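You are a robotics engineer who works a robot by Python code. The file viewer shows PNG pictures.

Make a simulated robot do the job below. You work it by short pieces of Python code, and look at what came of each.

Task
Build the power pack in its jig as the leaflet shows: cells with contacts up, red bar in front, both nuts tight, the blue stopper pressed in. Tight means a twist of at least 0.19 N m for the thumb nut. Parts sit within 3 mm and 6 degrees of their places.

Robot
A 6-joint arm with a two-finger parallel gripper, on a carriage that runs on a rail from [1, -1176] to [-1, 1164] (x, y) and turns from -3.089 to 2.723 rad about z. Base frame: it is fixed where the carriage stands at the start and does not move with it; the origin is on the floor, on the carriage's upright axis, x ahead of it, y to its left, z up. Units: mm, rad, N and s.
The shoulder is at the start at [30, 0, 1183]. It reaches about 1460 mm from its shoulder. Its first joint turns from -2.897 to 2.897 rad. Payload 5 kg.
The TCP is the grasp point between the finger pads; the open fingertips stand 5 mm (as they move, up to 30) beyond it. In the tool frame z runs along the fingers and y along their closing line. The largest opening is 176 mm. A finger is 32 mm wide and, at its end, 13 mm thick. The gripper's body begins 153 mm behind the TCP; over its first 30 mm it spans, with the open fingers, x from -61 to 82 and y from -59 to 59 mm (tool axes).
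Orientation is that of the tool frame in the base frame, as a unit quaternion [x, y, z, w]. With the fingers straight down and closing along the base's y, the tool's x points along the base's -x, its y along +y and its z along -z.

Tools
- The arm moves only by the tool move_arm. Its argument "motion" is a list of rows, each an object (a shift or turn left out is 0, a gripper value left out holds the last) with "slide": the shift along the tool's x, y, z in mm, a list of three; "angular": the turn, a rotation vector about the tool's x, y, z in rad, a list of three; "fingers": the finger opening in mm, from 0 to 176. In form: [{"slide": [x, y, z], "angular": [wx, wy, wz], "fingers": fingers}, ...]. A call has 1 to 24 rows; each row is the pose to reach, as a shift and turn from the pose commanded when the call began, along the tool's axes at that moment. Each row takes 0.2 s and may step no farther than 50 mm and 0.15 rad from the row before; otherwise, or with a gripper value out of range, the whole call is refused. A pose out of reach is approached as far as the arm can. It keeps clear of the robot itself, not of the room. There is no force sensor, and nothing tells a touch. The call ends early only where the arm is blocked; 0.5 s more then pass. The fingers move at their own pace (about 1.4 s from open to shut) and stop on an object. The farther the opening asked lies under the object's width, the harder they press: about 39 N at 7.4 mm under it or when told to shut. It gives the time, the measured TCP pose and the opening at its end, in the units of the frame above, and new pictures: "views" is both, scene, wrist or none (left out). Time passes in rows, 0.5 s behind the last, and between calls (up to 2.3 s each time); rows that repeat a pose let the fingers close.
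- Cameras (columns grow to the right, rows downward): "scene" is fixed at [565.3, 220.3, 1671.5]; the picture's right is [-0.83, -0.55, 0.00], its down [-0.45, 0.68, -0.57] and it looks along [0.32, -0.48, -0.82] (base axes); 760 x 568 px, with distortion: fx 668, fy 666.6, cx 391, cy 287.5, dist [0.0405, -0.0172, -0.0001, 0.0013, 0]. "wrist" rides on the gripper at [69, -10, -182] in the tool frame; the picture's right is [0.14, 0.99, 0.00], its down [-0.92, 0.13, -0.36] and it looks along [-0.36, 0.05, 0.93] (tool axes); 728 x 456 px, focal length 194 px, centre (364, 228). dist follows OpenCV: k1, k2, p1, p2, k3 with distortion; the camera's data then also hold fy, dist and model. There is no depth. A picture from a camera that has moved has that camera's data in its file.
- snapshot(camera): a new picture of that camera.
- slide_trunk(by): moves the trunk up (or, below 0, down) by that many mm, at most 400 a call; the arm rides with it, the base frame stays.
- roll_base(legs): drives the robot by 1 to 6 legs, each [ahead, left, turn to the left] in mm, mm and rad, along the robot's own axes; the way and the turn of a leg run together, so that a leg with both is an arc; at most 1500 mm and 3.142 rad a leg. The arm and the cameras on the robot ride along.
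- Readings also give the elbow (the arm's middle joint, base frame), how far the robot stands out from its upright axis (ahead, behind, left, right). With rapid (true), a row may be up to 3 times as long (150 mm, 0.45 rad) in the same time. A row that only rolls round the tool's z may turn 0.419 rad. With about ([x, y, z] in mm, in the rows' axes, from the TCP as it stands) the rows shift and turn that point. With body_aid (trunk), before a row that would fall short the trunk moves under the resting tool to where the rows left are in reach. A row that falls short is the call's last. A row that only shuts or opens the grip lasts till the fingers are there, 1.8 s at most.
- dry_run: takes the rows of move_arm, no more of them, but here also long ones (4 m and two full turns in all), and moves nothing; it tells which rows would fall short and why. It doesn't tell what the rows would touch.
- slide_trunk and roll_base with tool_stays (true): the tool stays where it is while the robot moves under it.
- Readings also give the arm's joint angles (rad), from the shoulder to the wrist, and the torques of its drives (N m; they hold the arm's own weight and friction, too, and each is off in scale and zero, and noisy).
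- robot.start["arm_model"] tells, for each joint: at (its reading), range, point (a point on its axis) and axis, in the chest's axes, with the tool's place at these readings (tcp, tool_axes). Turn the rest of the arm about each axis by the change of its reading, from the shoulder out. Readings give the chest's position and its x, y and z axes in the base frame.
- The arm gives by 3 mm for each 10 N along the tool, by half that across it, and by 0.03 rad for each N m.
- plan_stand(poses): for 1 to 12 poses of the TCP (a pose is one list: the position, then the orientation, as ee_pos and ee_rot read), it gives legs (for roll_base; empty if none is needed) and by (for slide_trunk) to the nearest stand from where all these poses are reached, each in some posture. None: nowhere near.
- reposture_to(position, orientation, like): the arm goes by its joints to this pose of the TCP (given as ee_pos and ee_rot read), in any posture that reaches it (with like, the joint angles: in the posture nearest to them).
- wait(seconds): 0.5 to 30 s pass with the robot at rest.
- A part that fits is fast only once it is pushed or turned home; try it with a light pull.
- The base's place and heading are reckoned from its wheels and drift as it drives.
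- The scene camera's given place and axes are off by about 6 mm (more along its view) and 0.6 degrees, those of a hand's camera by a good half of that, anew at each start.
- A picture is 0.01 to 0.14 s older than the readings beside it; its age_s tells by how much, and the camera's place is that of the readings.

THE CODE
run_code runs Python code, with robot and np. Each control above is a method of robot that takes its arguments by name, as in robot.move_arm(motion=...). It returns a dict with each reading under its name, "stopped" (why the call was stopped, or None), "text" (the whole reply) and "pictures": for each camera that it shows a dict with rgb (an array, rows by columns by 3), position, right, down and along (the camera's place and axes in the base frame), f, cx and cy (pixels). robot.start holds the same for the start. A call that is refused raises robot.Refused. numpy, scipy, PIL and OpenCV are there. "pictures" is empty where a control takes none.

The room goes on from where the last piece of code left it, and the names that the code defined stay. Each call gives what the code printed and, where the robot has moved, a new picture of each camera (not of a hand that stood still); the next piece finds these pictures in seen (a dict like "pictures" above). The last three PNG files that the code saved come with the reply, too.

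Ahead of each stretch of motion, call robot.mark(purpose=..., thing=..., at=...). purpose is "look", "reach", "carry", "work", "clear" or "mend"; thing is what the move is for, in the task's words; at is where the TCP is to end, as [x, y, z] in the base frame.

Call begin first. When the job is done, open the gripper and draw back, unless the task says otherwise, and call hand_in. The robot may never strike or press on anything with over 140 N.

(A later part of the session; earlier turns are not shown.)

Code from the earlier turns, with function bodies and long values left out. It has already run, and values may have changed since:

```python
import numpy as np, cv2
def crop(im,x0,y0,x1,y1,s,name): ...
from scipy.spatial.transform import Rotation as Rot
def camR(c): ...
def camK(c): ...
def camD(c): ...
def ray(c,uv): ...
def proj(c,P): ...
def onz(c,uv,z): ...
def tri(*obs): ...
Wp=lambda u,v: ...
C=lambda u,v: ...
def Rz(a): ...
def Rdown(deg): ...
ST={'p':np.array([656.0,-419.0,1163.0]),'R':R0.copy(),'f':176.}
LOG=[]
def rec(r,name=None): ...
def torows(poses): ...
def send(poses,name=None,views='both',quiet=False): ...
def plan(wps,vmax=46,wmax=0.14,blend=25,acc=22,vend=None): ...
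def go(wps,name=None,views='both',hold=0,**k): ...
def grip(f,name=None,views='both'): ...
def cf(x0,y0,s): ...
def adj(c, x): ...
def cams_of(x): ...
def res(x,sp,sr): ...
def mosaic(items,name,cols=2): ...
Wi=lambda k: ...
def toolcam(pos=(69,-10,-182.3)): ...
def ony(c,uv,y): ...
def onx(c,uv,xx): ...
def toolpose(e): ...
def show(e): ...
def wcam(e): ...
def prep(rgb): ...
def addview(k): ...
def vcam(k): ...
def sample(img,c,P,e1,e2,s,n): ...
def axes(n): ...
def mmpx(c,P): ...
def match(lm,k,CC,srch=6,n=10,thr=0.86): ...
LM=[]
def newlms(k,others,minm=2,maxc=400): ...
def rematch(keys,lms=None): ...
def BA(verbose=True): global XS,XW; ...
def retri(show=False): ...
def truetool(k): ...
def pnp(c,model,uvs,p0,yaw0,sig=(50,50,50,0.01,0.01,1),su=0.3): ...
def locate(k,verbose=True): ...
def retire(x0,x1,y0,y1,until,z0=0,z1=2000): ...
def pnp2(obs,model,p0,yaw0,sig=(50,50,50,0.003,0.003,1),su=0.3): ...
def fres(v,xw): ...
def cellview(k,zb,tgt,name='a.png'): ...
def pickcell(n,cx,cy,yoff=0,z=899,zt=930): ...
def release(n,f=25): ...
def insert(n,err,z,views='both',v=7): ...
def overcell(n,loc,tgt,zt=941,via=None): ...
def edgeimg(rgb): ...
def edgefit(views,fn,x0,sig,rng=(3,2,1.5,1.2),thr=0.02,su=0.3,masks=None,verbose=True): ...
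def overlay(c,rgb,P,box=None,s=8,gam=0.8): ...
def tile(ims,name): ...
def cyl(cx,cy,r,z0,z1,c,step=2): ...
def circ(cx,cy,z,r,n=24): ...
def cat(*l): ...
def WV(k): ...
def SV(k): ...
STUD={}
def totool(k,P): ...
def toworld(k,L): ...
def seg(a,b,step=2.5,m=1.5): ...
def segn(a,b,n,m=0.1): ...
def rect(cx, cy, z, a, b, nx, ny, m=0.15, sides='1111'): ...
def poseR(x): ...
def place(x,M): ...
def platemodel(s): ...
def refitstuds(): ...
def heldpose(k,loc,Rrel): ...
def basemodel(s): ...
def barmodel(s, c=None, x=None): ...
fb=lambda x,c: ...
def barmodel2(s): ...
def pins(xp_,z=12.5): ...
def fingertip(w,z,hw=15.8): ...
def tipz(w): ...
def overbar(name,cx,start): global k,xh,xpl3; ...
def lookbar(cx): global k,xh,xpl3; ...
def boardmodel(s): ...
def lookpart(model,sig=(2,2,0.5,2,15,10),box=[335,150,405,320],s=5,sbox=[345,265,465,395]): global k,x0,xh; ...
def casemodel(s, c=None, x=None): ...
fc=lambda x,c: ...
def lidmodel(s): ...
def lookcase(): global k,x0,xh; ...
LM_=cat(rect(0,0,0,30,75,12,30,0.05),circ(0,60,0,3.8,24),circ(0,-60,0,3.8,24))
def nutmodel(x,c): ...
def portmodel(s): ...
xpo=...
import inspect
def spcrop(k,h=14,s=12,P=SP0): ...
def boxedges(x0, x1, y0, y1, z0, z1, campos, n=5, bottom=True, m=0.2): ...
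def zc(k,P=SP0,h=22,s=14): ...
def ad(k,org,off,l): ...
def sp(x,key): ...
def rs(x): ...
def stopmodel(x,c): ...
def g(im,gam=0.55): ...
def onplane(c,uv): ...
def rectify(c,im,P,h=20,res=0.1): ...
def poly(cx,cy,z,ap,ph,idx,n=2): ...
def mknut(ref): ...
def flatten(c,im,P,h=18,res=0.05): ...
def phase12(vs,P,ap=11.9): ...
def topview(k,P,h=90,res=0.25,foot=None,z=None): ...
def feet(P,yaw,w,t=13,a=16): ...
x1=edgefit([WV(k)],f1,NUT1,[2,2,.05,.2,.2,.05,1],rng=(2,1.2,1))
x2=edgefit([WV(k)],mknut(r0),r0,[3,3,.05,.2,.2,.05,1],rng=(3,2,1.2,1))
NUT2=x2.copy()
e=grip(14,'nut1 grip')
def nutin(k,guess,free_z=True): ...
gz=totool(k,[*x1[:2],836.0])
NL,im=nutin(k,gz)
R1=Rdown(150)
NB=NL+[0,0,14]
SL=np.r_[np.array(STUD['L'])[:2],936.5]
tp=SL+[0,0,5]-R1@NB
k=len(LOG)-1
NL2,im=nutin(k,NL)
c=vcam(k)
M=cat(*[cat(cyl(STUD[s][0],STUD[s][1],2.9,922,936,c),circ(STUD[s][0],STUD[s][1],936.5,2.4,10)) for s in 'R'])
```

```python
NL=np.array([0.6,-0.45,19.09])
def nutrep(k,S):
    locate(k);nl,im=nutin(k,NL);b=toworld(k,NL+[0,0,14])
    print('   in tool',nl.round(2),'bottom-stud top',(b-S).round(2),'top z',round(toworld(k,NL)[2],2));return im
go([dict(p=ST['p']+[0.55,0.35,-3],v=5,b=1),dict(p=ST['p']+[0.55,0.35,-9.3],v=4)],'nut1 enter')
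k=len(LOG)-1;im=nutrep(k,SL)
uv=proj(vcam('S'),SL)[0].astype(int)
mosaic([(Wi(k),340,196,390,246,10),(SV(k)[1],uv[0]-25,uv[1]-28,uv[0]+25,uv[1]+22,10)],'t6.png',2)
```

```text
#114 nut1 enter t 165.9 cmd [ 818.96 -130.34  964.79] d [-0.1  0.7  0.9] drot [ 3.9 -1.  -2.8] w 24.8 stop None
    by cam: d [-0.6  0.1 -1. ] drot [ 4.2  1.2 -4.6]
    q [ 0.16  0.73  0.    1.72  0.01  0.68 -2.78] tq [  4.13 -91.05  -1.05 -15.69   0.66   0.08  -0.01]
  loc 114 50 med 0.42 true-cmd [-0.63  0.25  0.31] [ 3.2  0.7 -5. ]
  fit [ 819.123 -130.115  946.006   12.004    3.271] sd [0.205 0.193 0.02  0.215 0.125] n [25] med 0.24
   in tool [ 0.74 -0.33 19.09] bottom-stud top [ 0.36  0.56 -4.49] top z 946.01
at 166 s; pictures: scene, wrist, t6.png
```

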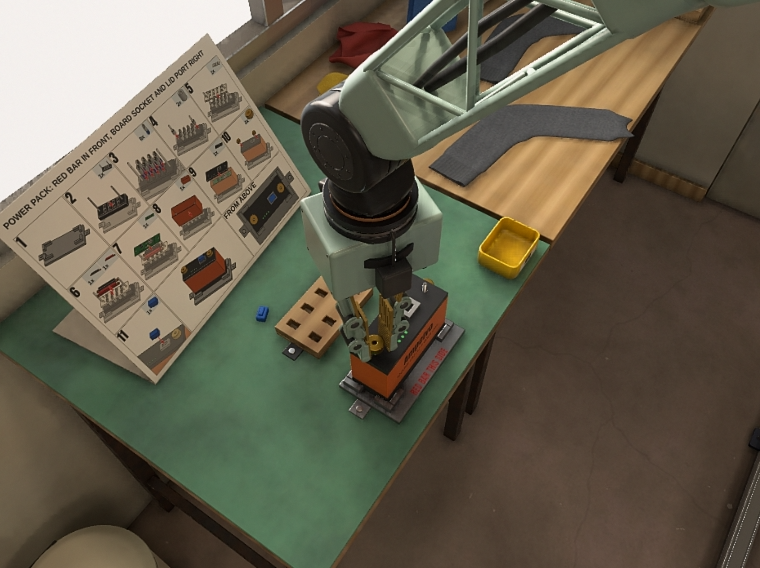

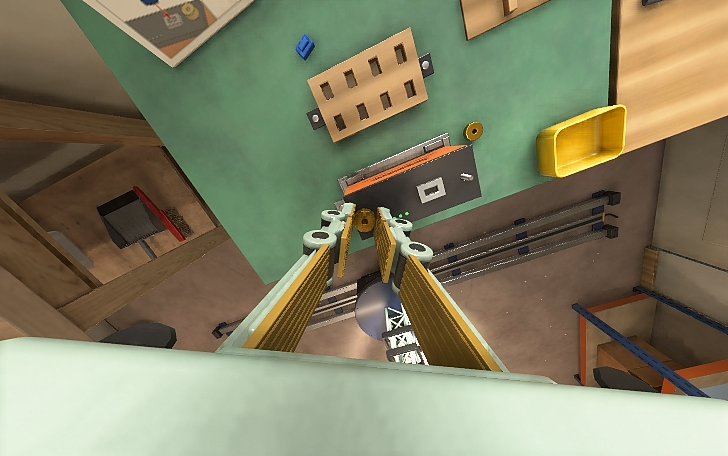

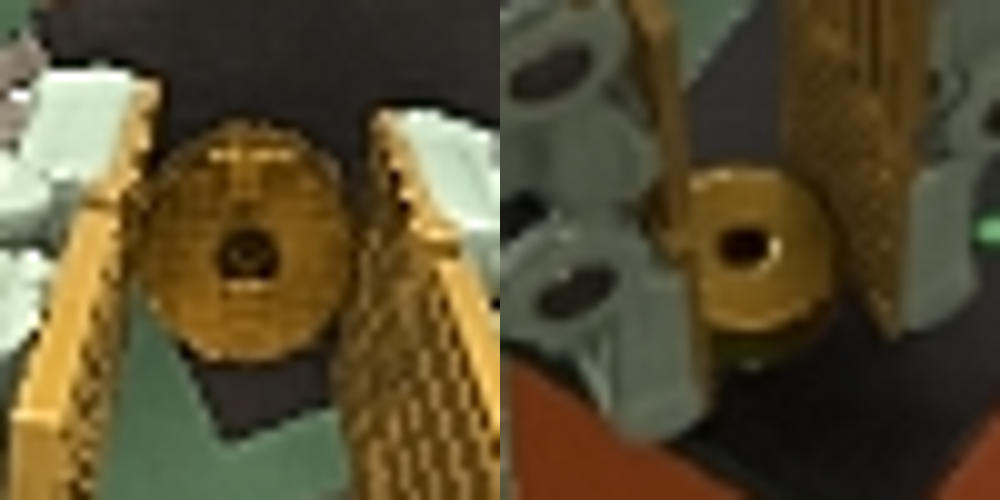

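```python
go(dict(p=ST['p']+[-0.2,-0.3,-7],v=3),'nut1 lower')
k=len(LOG)-1;im=nutrep(k,SL)
def nutpic(k,S,nm):
    uv=proj(vcam('S'),S)[0].astype(int)
    mosaic([(Wi(k),340,196,390,246,10),(SV(k)[1],uv[0]-25,uv[1]-28,uv[0]+25,uv[1]+22,10)],nm,2)
nutpic(k,SL,'t7.png')
```

```text
#115 nut1 lower t 166.7 cmd [ 818.76 -130.64  957.79] d [-1.  -0.4  2.2] drot [ 3.   3.3 -4.7] w 24.8 stop None
    by cam: d [-0.8 -0.2  0.4] drot [ 1.3  5.4 -4.6]
    q [ 0.16  0.74  0.    1.73  0.    0.68 -2.78] tq [  3.42 -93.34   2.25 -15.93   0.62  -0.29  -0.14]
  loc 115 51 med 0.48 true-cmd [-0.73  0.32  1.48] [ 0.8  4.5 -5.5]
  fit [ 818.46  -130.677  940.176   11.954    3.104] sd [0.251 0.226 0.02  0.226 0.145] n [25] med 0.51
   in tool [ 0.63  0.07 19.09] bottom-stud top [ -0.07   0.25 -10.32] top z 940.18
at 167 s; pictures: scene, wrist, t7.png
```

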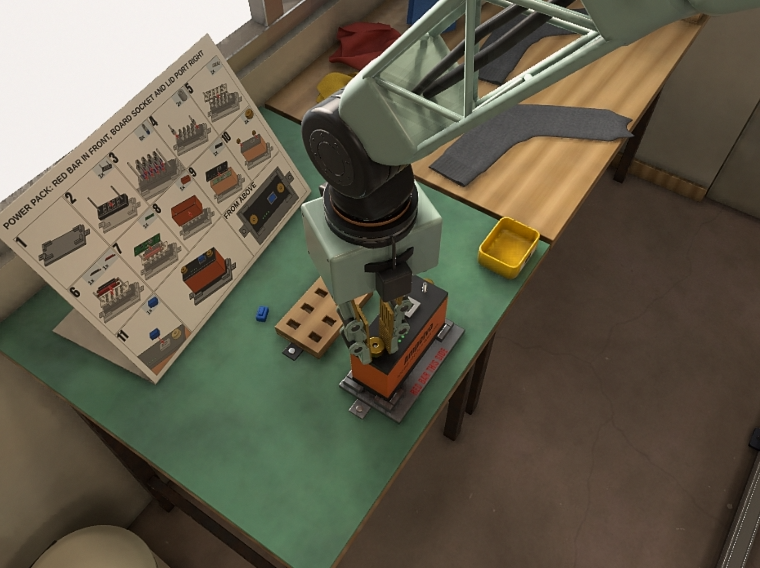

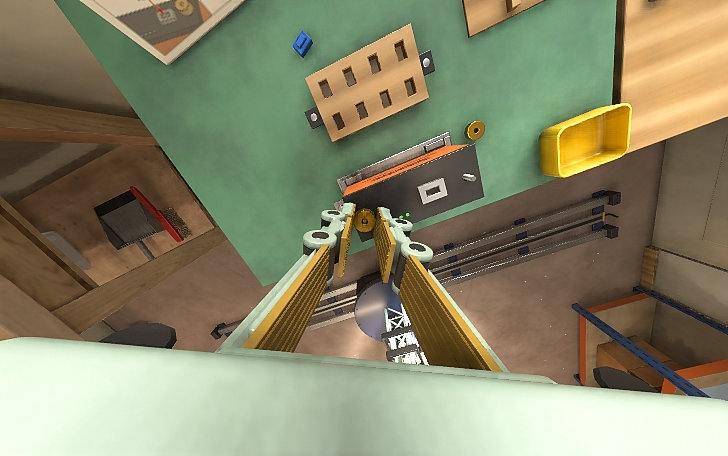

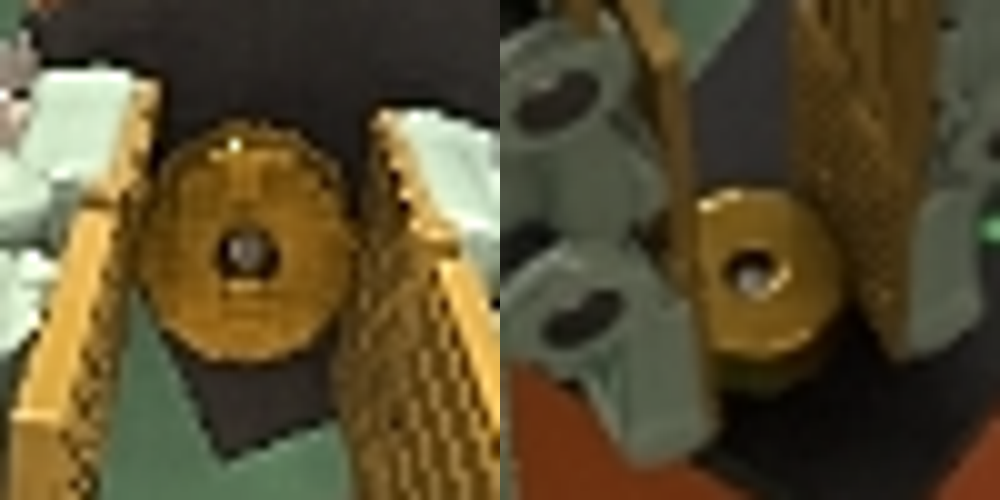

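```python
go(dict(p=ST['p']+[0,0,-3],v=2),'nut1 lower2')
k=len(LOG)-1;im=nutrep(k,SL);nutpic(k,SL,'t8.png')
```

```text
#116 nut1 lower2 t 167.3 cmd [ 818.76 -130.64  954.79] d [-1.1 -0.4  5.2] drot [ 3.   3.3 -4.7] w 24.8 stop None
    by cam: d [-0.8 -0.2  3.3] drot [ 2.   3.9 -4.7]
    q [ 0.16  0.74  0.    1.73  0.    0.68 -2.78] tq [  4.09 -81.65   2.09 -12.31   0.48  -0.19   0.07]
  loc 116 52 med 0.49 true-cmd [-0.87  0.32  4.33] [ 1.   3.4 -5.4]
  fit [ 818.344 -130.71   940.027   12.018    3.113] sd [0.231 0.236 0.02  0.229 0.139] n [24] med 0.51
   in tool [ 0.65  0.09 19.09] bottom-stud top [ -0.17   0.25 -10.47] top z 940.03
at 167 s; pictures: scene, wrist, t8.png
```

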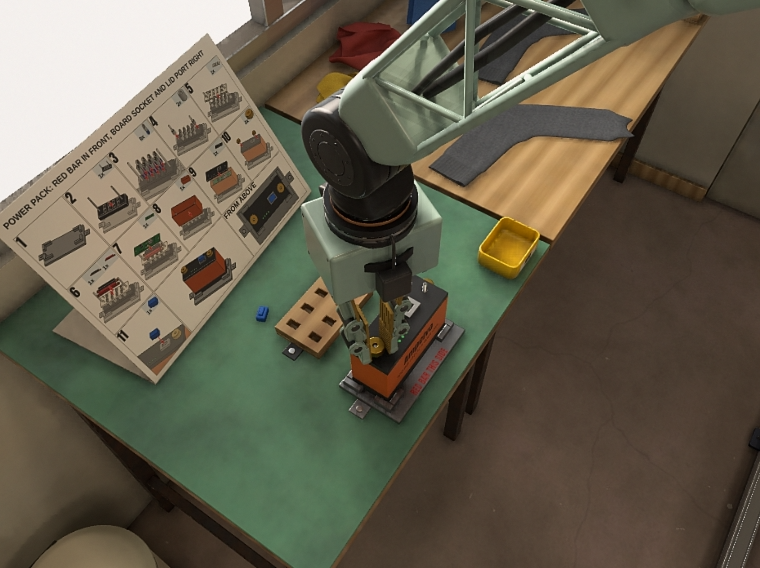

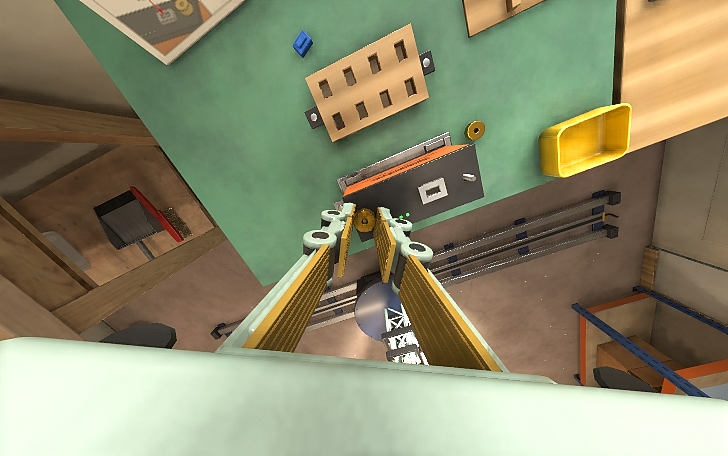

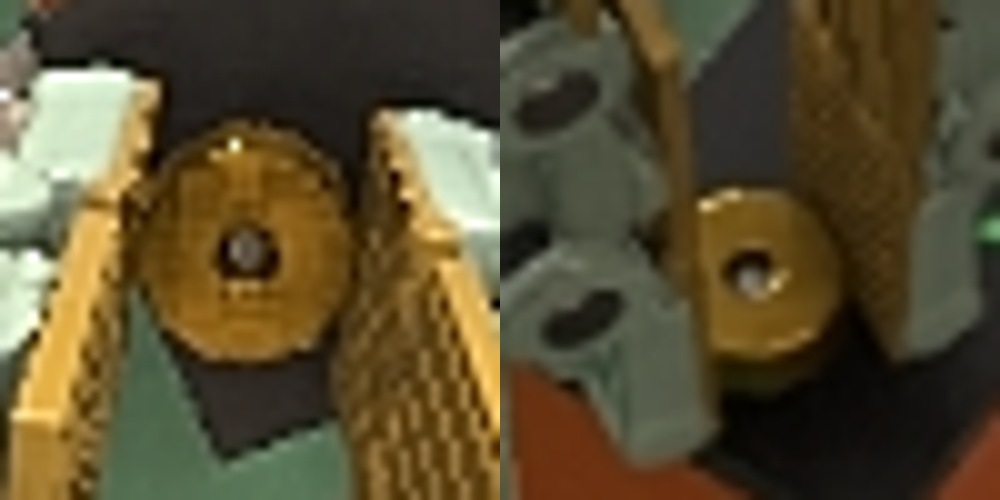

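```python
def yawof(R): return np.degrees(np.arctan2(-R[1,0],-R[0,0]))
def turn(deg,name,views='both',wmax=0.3,dz=0,f=None):
    # deg>0 is clockwise seen from above
    A=np.radians(abs(deg));st=[];n=1
    while True:
        st=[min(wmax,0.12*(i+1),0.12*(n-i)) for i in range(n)]
        if sum(st)>=A: break
        n+=1
    a=np.cumsum(st)*A/sum(st)*np.sign(deg)
    if dz: assert wmax<=0.145
    return send([(ST['p']+[0,0,dz*abs(x)/A],Rz(-x)@ST['R'],ST['f'] if f is None else f) for x in a],name,views)
robot.mark(purpose='work',thing='thumb nut',at=[818.7,-130.6,955])
turn(150,'nut1 turn1')
k=len(LOG)-1;im=nutrep(k,SL);nutpic(k,SL,'t9.png')
```

```text
#117 nut1 turn1 t 169.9 cmd [ 818.76 -130.64  954.79] d [-1.2 -0.3  4.8] drot [-2. -2.  4.] w 24.8 stop None
    by cam: d [0.9 1.1 3.3] drot [-0.5 -2.3  3. ]
    q [ 0.16  0.74  0.    1.73 -0.    0.67 -0.17] tq [  3.74 -83.24   0.4  -14.42   0.48  -0.23  -0.27]
  loc 117 73 med 0.13 true-cmd [0.64 0.59 4.25] [-0.8 -4.1  3.6]
  fit [ 819.183 -130.557  939.946   11.982    3.215] sd [0.214 0.208 0.02  0.214 0.131] n [25] med 0.33
   in tool [ 0.3  -0.49 19.09] bottom-stud top [  0.24  -0.08 -10.55] top z 939.95
at 170 s; pictures: scene, wrist, t9.png
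```

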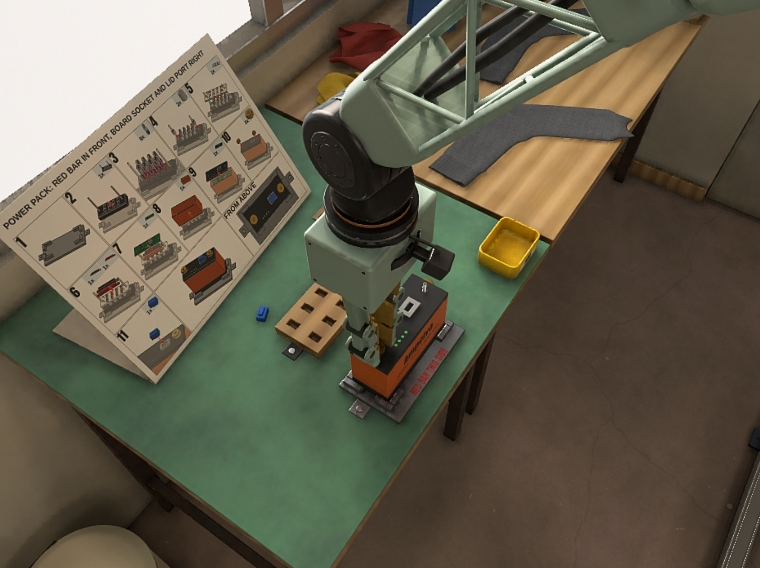

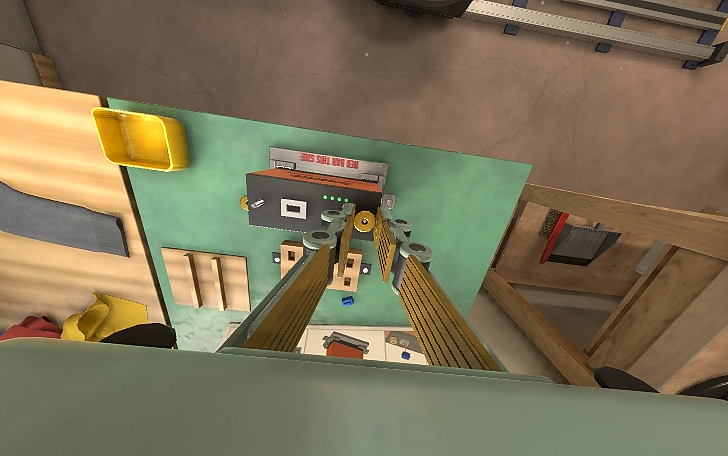

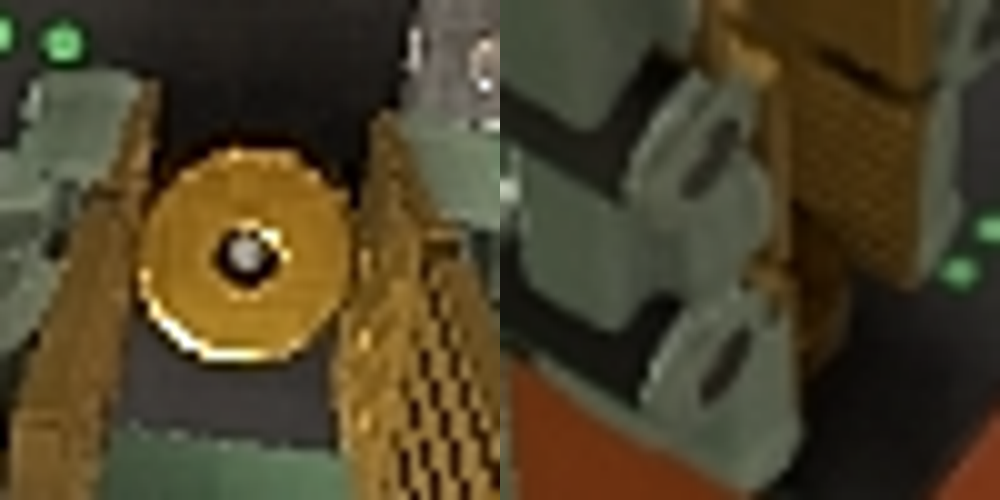

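```python
turn(120,'nut1 turn2')
k=len(LOG)-1;im=nutrep(k,SL);nutpic(k,SL,'t10.png')
```

```text
#118 nut1 turn2 t 172.0 cmd [ 818.76 -130.64  954.79] d [-1.   1.5  2.3] drot [-1.7 -1.  -2.7] w 24.8 stop None
    by cam: d [-0.1 -1.1  3.9] drot [-2.6 -0.5 -2. ]
    q [ 0.16  0.74  0.    1.73 -0.    0.67  1.93] tq [  5.28 -84.93  -1.26 -12.04   0.24   0.22  -0.21]
  loc 118 177 med 0.10 true-cmd [-0.18 -0.6   3.56] [-2.7 -1.3  0.5]
  fit [ 818.638 -130.514  939.263   12.08     3.267] sd [0.187 0.19  0.02  0.214 0.118] n [25] med 0.21
   in tool [ 0.69 -0.36 19.09] bottom-stud top [ -0.17  -0.13 -11.24] top z 939.26
at 172 s; pictures: scene, wrist, t10.png
```

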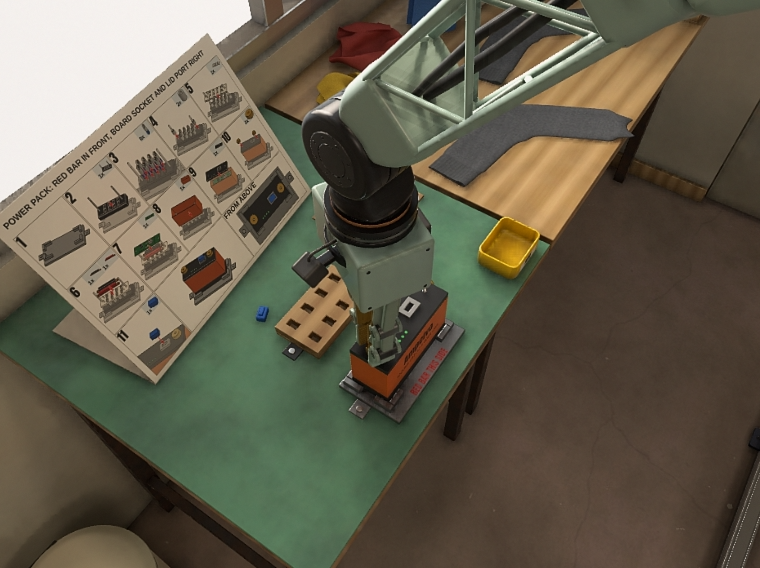

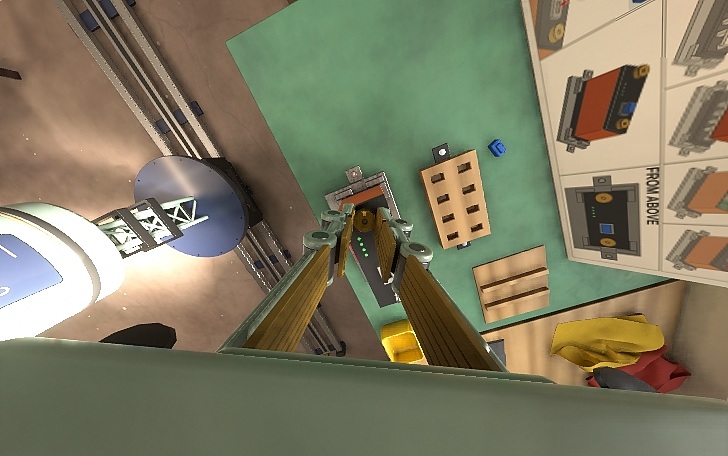

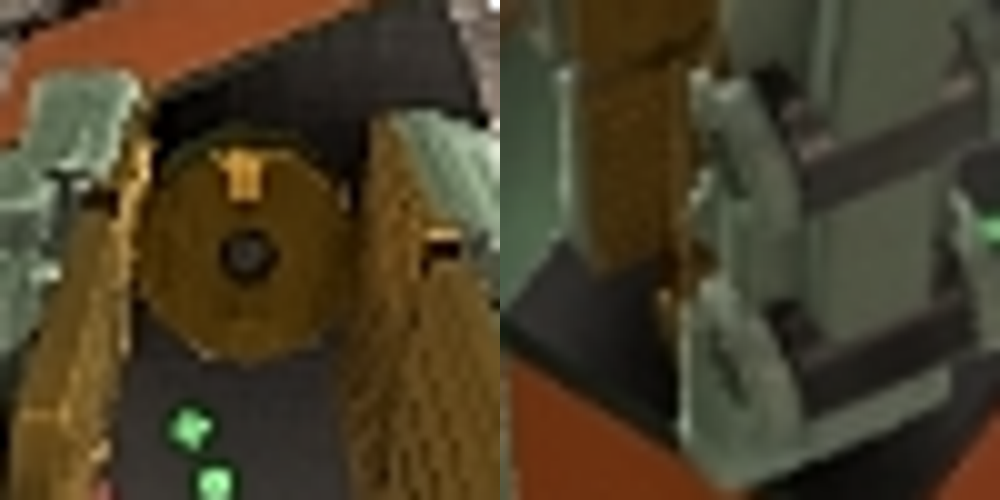

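```python
print([j['range'] for j in robot.start['arm_model']['joints']] if 'joints' in robot.start['arm_model'] else robot.start['arm_model'])
turn(55,'nut1 turn3')
k=len(LOG)-1;im=nutrep(k,SL);nutpic(k,SL,'t11.png')
```

```text
{'at': [0.58957, 0.49026, 0.0, 1.70676, -0.00017, 0.94457, -0.58957], 'range': [[-2.86234, 2.86234], [-1.46608, 2.05949], [0.0, 0.0], [0.03491, 2.56563], [-2.86234, 2.86234], [-2.00713, 2.00713], [-3.00197, 3.00197]], 'point': [[30.0, 0.0, -178.0], [30.0, 0.0, 0.0], [106.3, -51.0, 171.9], [317.2, -192.1, 551.9], [440.5, -274.6, 500.2], [655.9, -418.7, 312.7], [655.9, -418.8, 242.7]], 'axis': [[0.0, 0.0, -1.0], [0.5561, 0.8311, 0.0], [0.0, 0.0, 0.0], [0.5561, 0.8311, 0.0], [0.6735, -0.4506, -0.586], [0.556, 0.8312, -0.0001], [0.0, -0.0001, -1.0]], 'slides': [False, False, False, False, False, False, False], 'tcp': [655.9, -418.8, -20.3], 'tool_axes': [[-1.0, 0.0, 0.0], [0.0, 1.0, -0.0001], [0.0, -0.0001, -1.0]]}
#119 nut1 turn3 t 173.4 cmd [ 818.76 -130.64  954.79] d [-0.8  1.3  2.1] drot [0.  0.  6.8] w 24.8 stop None
    by cam: d [ 0.1 -0.3  5.3] drot [0.1 3.6 3.3]
    q [0.16 0.74 0.   1.73 0.   0.67 2.88] tq [  5.98 -83.68   0.23 -15.48   0.05  -0.73  -0.01]
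  loc 119 47 med 0.35 true-cmd [-0.58 -0.16  4.2 ] [1.  2.6 3.5]
  fit [ 818.902 -130.292  939.9     12.034    3.283] sd [0.204 0.199 0.02  0.219 0.124] n [25] med 0.37
   in tool [ 0.81 -0.42 19.09] bottom-stud top [ -0.05   0.19 -10.6 ] top z 939.9
at 173 s; pictures: scene, wrist, t11.png
```

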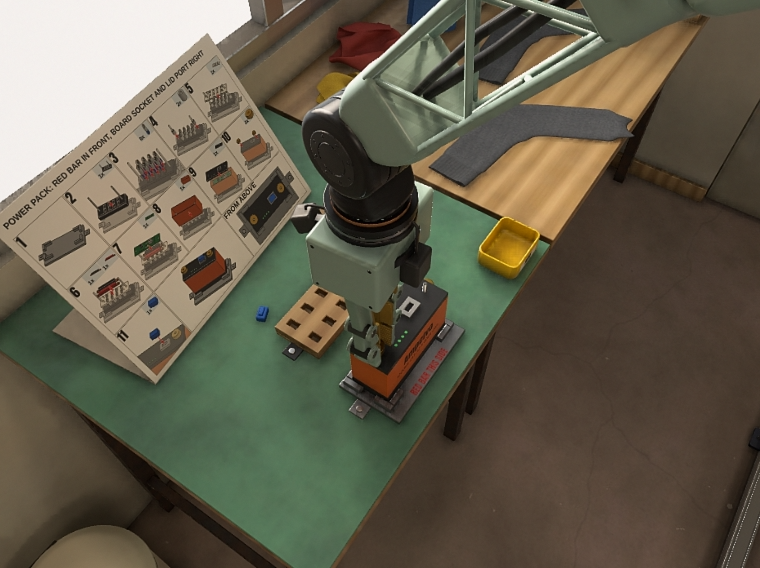

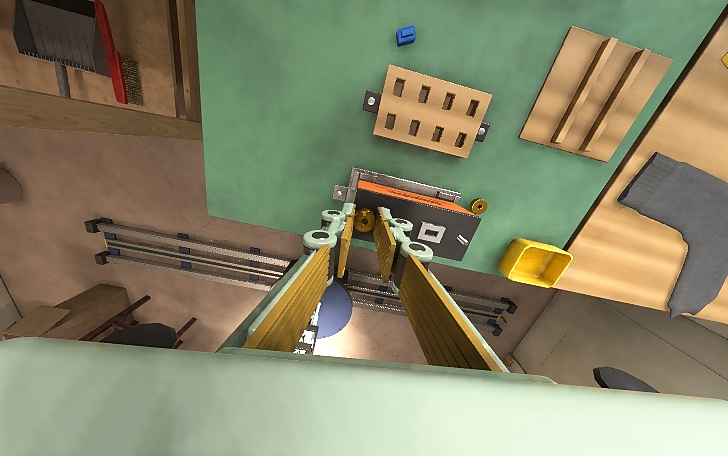

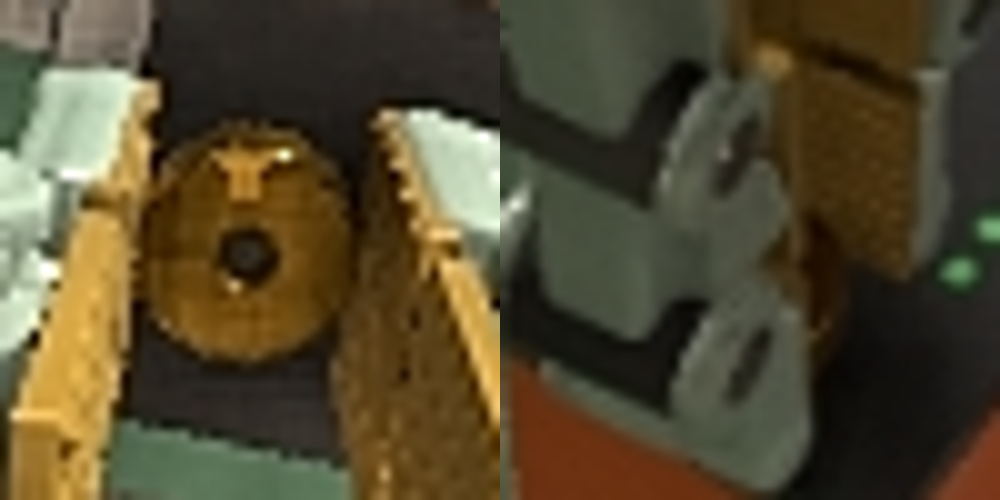

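```python
print(type(LM_),xpo)
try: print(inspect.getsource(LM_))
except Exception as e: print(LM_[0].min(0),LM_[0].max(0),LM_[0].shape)
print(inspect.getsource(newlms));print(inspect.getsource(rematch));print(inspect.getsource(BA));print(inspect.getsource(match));print(len(LM),sum(lm.get('until') is None for lm in LM))
```

```text
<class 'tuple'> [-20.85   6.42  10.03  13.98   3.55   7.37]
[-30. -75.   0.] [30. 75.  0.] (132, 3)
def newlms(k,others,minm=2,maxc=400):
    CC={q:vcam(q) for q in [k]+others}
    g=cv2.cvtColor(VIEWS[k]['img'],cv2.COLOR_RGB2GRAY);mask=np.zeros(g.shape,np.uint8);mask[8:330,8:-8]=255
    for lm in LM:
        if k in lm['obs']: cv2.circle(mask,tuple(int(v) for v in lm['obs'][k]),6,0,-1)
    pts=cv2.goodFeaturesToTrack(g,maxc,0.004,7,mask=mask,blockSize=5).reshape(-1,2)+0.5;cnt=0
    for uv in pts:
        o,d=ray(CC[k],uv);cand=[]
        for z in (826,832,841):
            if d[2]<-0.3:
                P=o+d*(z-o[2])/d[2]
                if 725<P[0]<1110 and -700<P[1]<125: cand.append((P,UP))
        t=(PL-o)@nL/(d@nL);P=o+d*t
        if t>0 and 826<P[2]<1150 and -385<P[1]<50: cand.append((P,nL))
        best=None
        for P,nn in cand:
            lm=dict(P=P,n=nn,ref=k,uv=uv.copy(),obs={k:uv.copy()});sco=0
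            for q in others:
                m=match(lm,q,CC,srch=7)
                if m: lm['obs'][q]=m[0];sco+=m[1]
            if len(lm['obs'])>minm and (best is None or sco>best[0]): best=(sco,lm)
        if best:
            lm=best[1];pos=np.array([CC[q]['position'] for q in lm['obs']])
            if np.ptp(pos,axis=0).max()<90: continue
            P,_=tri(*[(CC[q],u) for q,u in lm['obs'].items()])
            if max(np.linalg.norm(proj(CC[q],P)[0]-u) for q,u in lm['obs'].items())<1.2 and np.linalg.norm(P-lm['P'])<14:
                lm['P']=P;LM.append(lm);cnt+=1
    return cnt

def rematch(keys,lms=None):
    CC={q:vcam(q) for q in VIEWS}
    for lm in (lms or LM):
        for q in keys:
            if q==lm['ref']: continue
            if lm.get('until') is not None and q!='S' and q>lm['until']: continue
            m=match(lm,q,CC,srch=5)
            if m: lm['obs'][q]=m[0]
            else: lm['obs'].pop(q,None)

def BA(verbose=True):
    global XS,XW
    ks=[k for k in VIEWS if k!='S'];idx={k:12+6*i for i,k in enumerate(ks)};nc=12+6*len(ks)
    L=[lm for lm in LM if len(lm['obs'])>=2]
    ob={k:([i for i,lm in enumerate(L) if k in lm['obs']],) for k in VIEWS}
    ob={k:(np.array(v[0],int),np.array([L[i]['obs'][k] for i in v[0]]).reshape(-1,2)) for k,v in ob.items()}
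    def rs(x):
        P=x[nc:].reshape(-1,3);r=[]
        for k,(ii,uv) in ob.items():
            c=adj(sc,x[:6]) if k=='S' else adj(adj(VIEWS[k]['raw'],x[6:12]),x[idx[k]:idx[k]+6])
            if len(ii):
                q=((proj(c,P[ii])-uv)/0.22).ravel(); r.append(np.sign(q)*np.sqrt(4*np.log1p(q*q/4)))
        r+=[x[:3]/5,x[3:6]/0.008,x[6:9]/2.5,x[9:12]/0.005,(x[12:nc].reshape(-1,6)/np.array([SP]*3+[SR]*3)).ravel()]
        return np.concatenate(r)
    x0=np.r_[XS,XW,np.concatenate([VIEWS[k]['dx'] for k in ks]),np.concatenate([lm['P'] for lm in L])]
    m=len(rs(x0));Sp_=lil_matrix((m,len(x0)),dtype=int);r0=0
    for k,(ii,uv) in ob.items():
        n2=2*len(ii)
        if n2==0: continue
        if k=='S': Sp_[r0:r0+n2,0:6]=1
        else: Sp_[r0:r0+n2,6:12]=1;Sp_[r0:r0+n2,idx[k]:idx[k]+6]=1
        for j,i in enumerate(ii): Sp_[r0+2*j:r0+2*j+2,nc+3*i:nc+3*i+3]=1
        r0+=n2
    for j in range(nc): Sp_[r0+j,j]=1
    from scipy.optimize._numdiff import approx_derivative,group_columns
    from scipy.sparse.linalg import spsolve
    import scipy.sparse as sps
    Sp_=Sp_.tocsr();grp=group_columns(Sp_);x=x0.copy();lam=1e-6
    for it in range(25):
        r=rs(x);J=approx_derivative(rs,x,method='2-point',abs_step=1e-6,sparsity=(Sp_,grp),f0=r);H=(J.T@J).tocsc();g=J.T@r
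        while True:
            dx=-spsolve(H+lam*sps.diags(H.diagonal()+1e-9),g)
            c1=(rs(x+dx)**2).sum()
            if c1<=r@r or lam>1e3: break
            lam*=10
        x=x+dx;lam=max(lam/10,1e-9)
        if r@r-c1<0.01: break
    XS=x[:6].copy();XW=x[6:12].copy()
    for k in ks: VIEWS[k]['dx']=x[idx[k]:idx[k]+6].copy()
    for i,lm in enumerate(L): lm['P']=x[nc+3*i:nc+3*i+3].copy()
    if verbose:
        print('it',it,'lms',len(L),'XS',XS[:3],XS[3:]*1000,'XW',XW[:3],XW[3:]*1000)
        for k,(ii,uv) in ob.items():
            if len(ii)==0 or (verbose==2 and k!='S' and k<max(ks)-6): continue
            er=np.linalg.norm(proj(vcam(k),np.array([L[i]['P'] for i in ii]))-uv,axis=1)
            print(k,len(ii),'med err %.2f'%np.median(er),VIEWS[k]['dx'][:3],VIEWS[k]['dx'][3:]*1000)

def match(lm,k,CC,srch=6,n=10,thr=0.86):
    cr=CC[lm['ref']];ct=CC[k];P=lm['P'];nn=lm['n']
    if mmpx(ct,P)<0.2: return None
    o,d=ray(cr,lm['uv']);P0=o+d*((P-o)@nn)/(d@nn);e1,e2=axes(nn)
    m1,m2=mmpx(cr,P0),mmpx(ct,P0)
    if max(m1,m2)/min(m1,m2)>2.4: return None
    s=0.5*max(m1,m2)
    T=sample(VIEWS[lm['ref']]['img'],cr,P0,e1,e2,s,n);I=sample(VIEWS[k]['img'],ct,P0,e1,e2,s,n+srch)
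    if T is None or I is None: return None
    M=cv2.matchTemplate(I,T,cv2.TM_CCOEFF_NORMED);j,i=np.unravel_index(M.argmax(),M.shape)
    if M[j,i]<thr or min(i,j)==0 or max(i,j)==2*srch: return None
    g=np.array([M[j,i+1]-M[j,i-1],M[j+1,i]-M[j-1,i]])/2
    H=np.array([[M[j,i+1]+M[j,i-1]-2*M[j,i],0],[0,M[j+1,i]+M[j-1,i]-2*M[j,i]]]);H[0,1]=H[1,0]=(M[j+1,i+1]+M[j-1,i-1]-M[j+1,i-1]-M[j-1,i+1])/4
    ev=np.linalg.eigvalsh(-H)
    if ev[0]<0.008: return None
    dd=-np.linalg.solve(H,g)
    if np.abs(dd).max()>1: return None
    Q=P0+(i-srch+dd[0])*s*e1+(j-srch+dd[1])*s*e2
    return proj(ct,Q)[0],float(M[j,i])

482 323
at 173 s; pictures: none, as the robot has not moved
```

```python
k=110;c=vcam(k)
# lid pose from the two close side views
PM=portmodel(xpo)
def lidfull(x,c): return place(x,cat(LM_,PM))
xl=edgefit([WV(110),WV(112),WV(117),WV(113)],lidfull,[818.55,-189.65,921.5,-0.22,0,0],[1,1,1,.5,3,3],rng=(2,1.2,1))
# lamps
def blob(im,uv,h=3):
    x0,y0=int(uv[0])-h,int(uv[1])-h;s=im[y0:y0+2*h+1,x0:x0+2*h+1].astype(float);w=np.clip(s[...,1]-0.5*(s[...,0]+s[...,2])-20,0,None)
    if w.sum()<60: return None
    Y,X=np.mgrid[:2*h+1,:2*h+1];return np.array([(w*X).sum()/w.sum()+x0+.5,(w*Y).sum()/w.sum()+y0+.5])
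L110=[blob(Wi(110),u,4) for u in [(626,222),(631,228),(637,233),(644,238)]];print(L110)
LEDS=np.array([onz(vcam(110),u,xl[2]+0.5) for u in L110]);print(LEDS)
ims=[]
for k in (113,114,115,116,117,118,119):
    c=vcam(k);m=np.zeros((456,728),np.uint8)
    cv2.fillPoly(m,[np.array([(215,352),(300,232),(320,207),(342,200),(388,203),(416,218),(436,245),(510,372),(728,400),(728,456),(0,456),(0,338)])],1)
    x=edgefit([WV(k)],lidfull,xl,[2,2,3,.02,.02,.02],rng=(1.5,1,1),masks=[m],verbose=False)
    print(k,'lid seen at',(x-xl)[:3].round(2),'nut top over lid',round(toworld(k,NL)[2]-x[2],2))
    ims.append(overlay(c,Wi(k),lidfull(x,c)[0],s=4))
tile([ims[i] for i in (3,4)],'u1.png');tile([ims[i] for i in (5,6)],'u2.png')
```

```text
fit [ 818.968 -189.772  922.589   -0.237    2.164    0.168] sd [0.034 0.051 0.044 0.041 0.631 1.644] n [144, 138, 135, 154] med 0.52
[array([626.03, 222.5 ]), array([631.89, 227.9 ]), array([638.04, 233.25]), array([643.94, 238.56])]
[[ 801.94 -177.14  923.09]
 [ 802.04 -169.47  923.09]
 [ 801.99 -161.48  923.09]
 [ 802.03 -153.51  923.09]]
113 lid seen at [0.9  0.55 1.88] nut top over lid 31.3
114 lid seen at [1.13 0.97 2.25] nut top over lid 21.17
115 lid seen at [1.32 0.96 2.69] nut top over lid 14.9
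116 lid seen at [1.2  0.94 2.56] nut top over lid 14.88
117 lid seen at [-1.37  0.38  1.51] nut top over lid 15.85
118 lid seen at [-0.36  0.   -0.02] nut top over lid 16.7
119 lid seen at [0.96 0.18 0.64] nut top over lid 16.67
at 173 s; pictures: u1.png, u2.png
```

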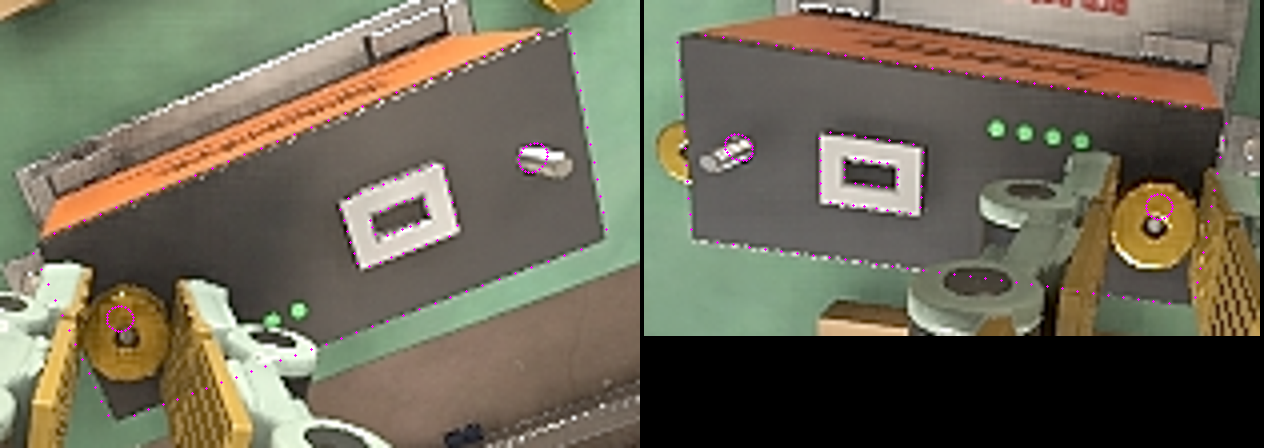

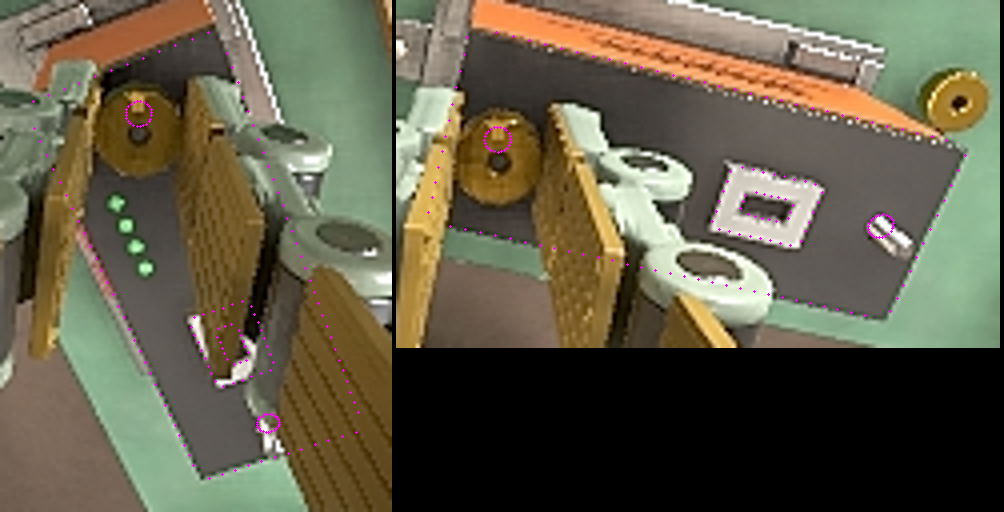

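```python
robot.mark(purpose='work',thing='thumb nut',at=[818.7,-130.6,958])
p=ST['p']+[0,0,3]
send([(p,ST['R'],14),(p,ST['R'],34)],'nut1 open','none')
assert LOG[-1]['w']>31
turn(-330,'nut1 rewind',wmax=0.4)
k=len(LOG)-1;im=nutrep(k,SL)
uv=proj(vcam('S'),SL)[0].astype(int)
mosaic([(SV(q)[1],uv[0]-16,uv[1]-18,uv[0]+16,uv[1]+18,16) for q in (115,116,k)]+[(Wi(q),349,204,381,240,16) for q in (115,116,k)],'u3.png',3)
```

```text
#120 nut1 open t 174.1 cmd [ 818.76 -130.64  957.79] d [ 0.5 -1.5  0.7] drot [0.  0.  0.8] w 33.9 stop None
    q [0.17 0.74 0.   1.73 0.   0.67 2.88] tq [  3.29 -90.66  -0.26 -14.53   0.35  -0.02  -0.07]
#121 nut1 rewind t 178.7 cmd [ 818.76 -130.64  957.79] d [-1.8 -0.7 -0.1] drot [-2.   0.4 -1.2] w 33.9 stop None
    by cam: d [-0.7 -0.8  0.6] drot [1.9 1.9 0.9]
    q [ 0.16  0.74  0.    1.73  0.    0.67 -2.87] tq [  3.55 -90.74   1.28 -16.18   0.31   0.04   0.04]
  loc 121 47 med 0.45 true-cmd [-1.06 -0.46  0.95] [1.7 2.1 0.2]
  fit [ 818.36  -130.376  939.653   11.802    3.09 ] sd [0.258 0.246 0.02  0.226 0.152] n [24] med 0.5
   in tool [ 0.34 -0.92 19.09] bottom-stud top [ -0.33  -0.43 -10.85] top z 939.65
at 179 s; pictures: scene, wrist, u3.png
```

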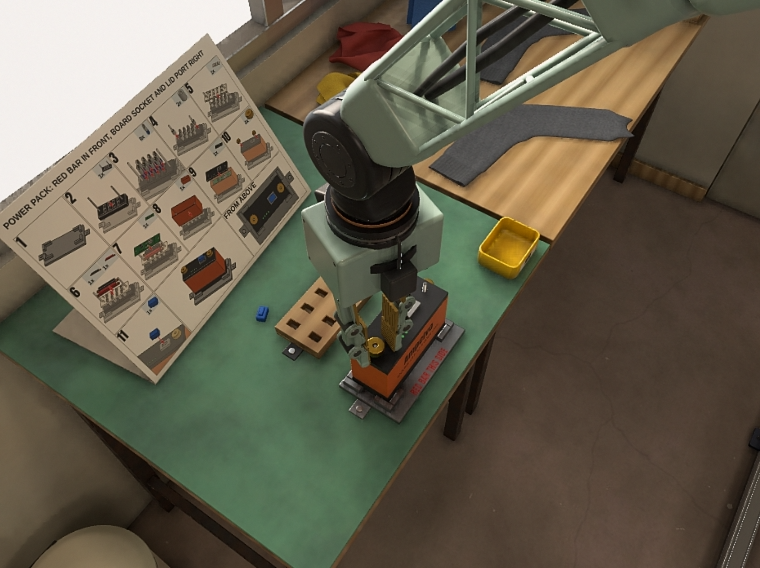

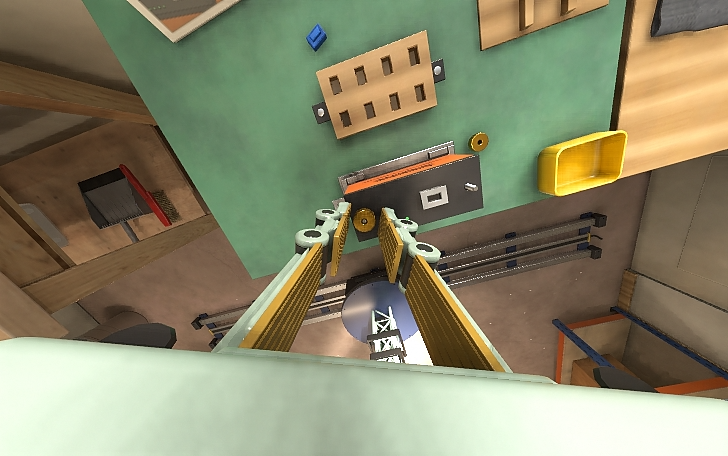

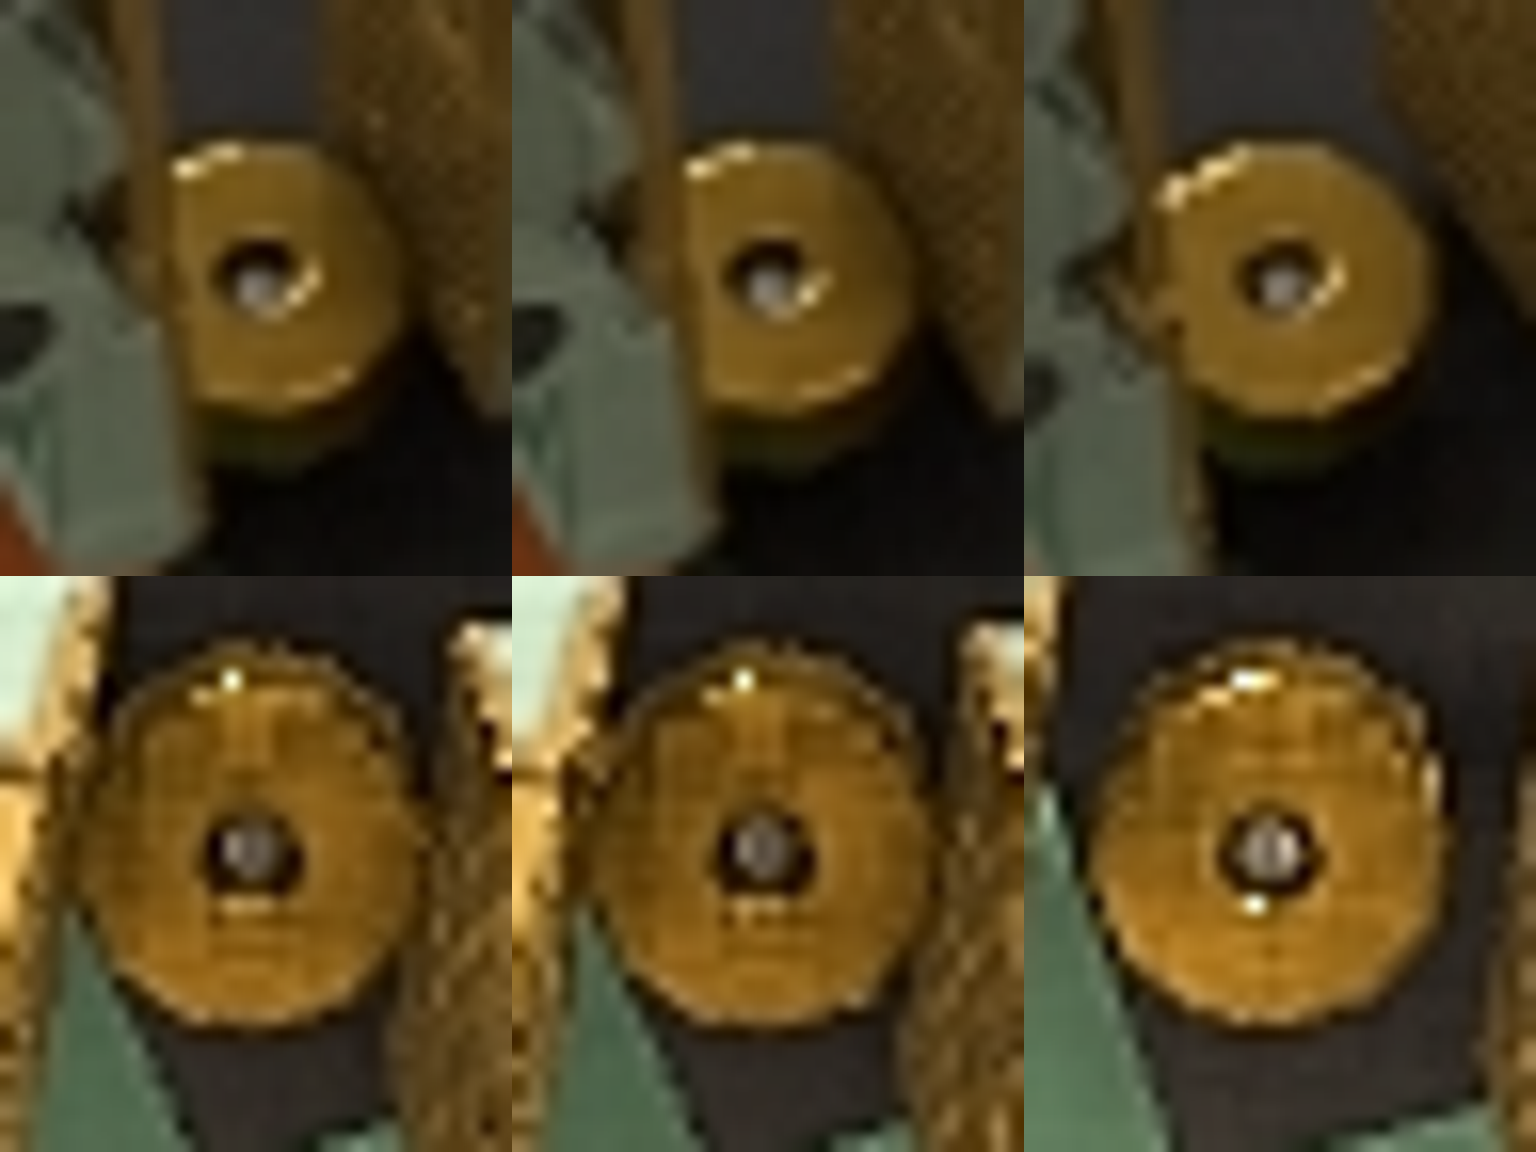

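```python
def lag(k):
    e=LOG[k];p,R=truetool(k)
    return Rot.from_matrix(R@e['cR'].T).as_rotvec()[2]*1000
def stroke(S,steps,name,lim=11):
    for d in steps:
        turn(d,name);k=len(LOG)-1;locate(k)
        print('   yaw %.0f lag %.1f mrad, tq7 %.2f, w %.1f, z %.2f'%(yawof(ST['R']),lag(k),LOG[k]['tq'][6],LOG[k]['w'],truetool(k)[0][2]))
        if lag(k)>lim: return True
    return False
e=grip(19,'nut1 regrip','none');assert 22<e['w']<27
t=stroke(SL,[90,80,80,80],'nut1 stroke2');print(t)
k=len(LOG)-1;nutpic(k,SL,'u4.png')
```

```text
#122 nut1 regrip t 179.8 cmd [ 818.76 -130.64  957.79] d [-1.7 -0.6 -0.1] drot [-2.   0.4  0.7] w 24.9 stop None
    q [ 0.16  0.74  0.    1.73  0.    0.67 -2.87] tq [  3.52 -91.64  -0.28 -15.51   0.31  -0.07   0.16]
#123 nut1 stroke2 t 181.6 cmd [ 818.76 -130.64  957.79] d [-1.5 -0.5 -0.4] drot [ 0.   0.  -0.1] w 24.9 stop None
    by cam: d [-0.9  0.  -1.1] drot [ 0.7  0.2 -0.1]
    q [ 0.16  0.74  0.    1.73 -0.    0.67 -1.3 ] tq [  2.3  -92.23  -0.71 -15.76   0.55  -0.02  -0.05]
  loc 123 218 med 0.06 true-cmd [-0.22  0.46  0.15] [ 1.2 -1.4 -0.8]
   yaw 65 lag -0.8 mrad, tq7 -0.05, w 24.9, z 957.94
#124 nut1 stroke2 t 183.3 cmd [ 818.76 -130.64  957.79] d [ 0.   0.  -1.2] drot [-1.7  2.2  0.9] w 24.9 stop None
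    by cam: d [ 0.5 -0.1 -1. ] drot [-0.   0.2 -1.1]
    q [ 0.16  0.74  0.    1.73 -0.    0.67  0.1 ] tq [  3.54 -93.33   0.64 -16.18   0.48  -0.41  -0.24]
  loc 124 54 med 0.11 true-cmd [ 1.04 -0.14 -0.13] [-0.9 -1.3  1.7]
   yaw -15 lag 1.7 mrad, tq7 -0.24, w 24.9, z 957.66
#125 nut1 stroke2 t 185.8 cmd [ 818.76 -130.64  957.79] d [-0.5  0.5  0.3] drot [4.3 1.2 3.8] w 24.9 stop None
    by cam: d [ 0.2 -1.4  0.7] drot [1.9 0.1 2.3]
    q [0.17 0.74 0.   1.73 0.01 0.67 1.48] tq [  2.61 -95.67  -0.46 -17.     0.38  -0.01  -0.02]
  loc 125 208 med 0.08 true-cmd [-0.29 -1.67  0.69] [ 2.  -0.   1.3]
   yaw -95 lag 1.3 mrad, tq7 -0.02, w 24.9, z 958.48
#126 nut1 stroke2 t 187.5 cmd [ 818.76 -130.64  957.79] d [-0.3 -0.1 -1.1] drot [-2.1  1.9  0.8] w 24.9 stop None
    by cam: d [-0.1 -1.   0.4] drot [-3.2  2.2  1.6]
    q [ 0.16  0.74  0.    1.73 -0.    0.67  2.89] tq [  4.2  -95.97   0.58 -17.44   0.43  -0.44  -0.07]
  loc 126 47 med 0.41 true-cmd [-0.92 -0.34  0.34] [-2.4  1.   0.9]
   yaw -175 lag 0.9 mrad, tq7 -0.07, w 24.9, z 958.13
False
at 187 s; pictures: scene, wrist, u4.png
```

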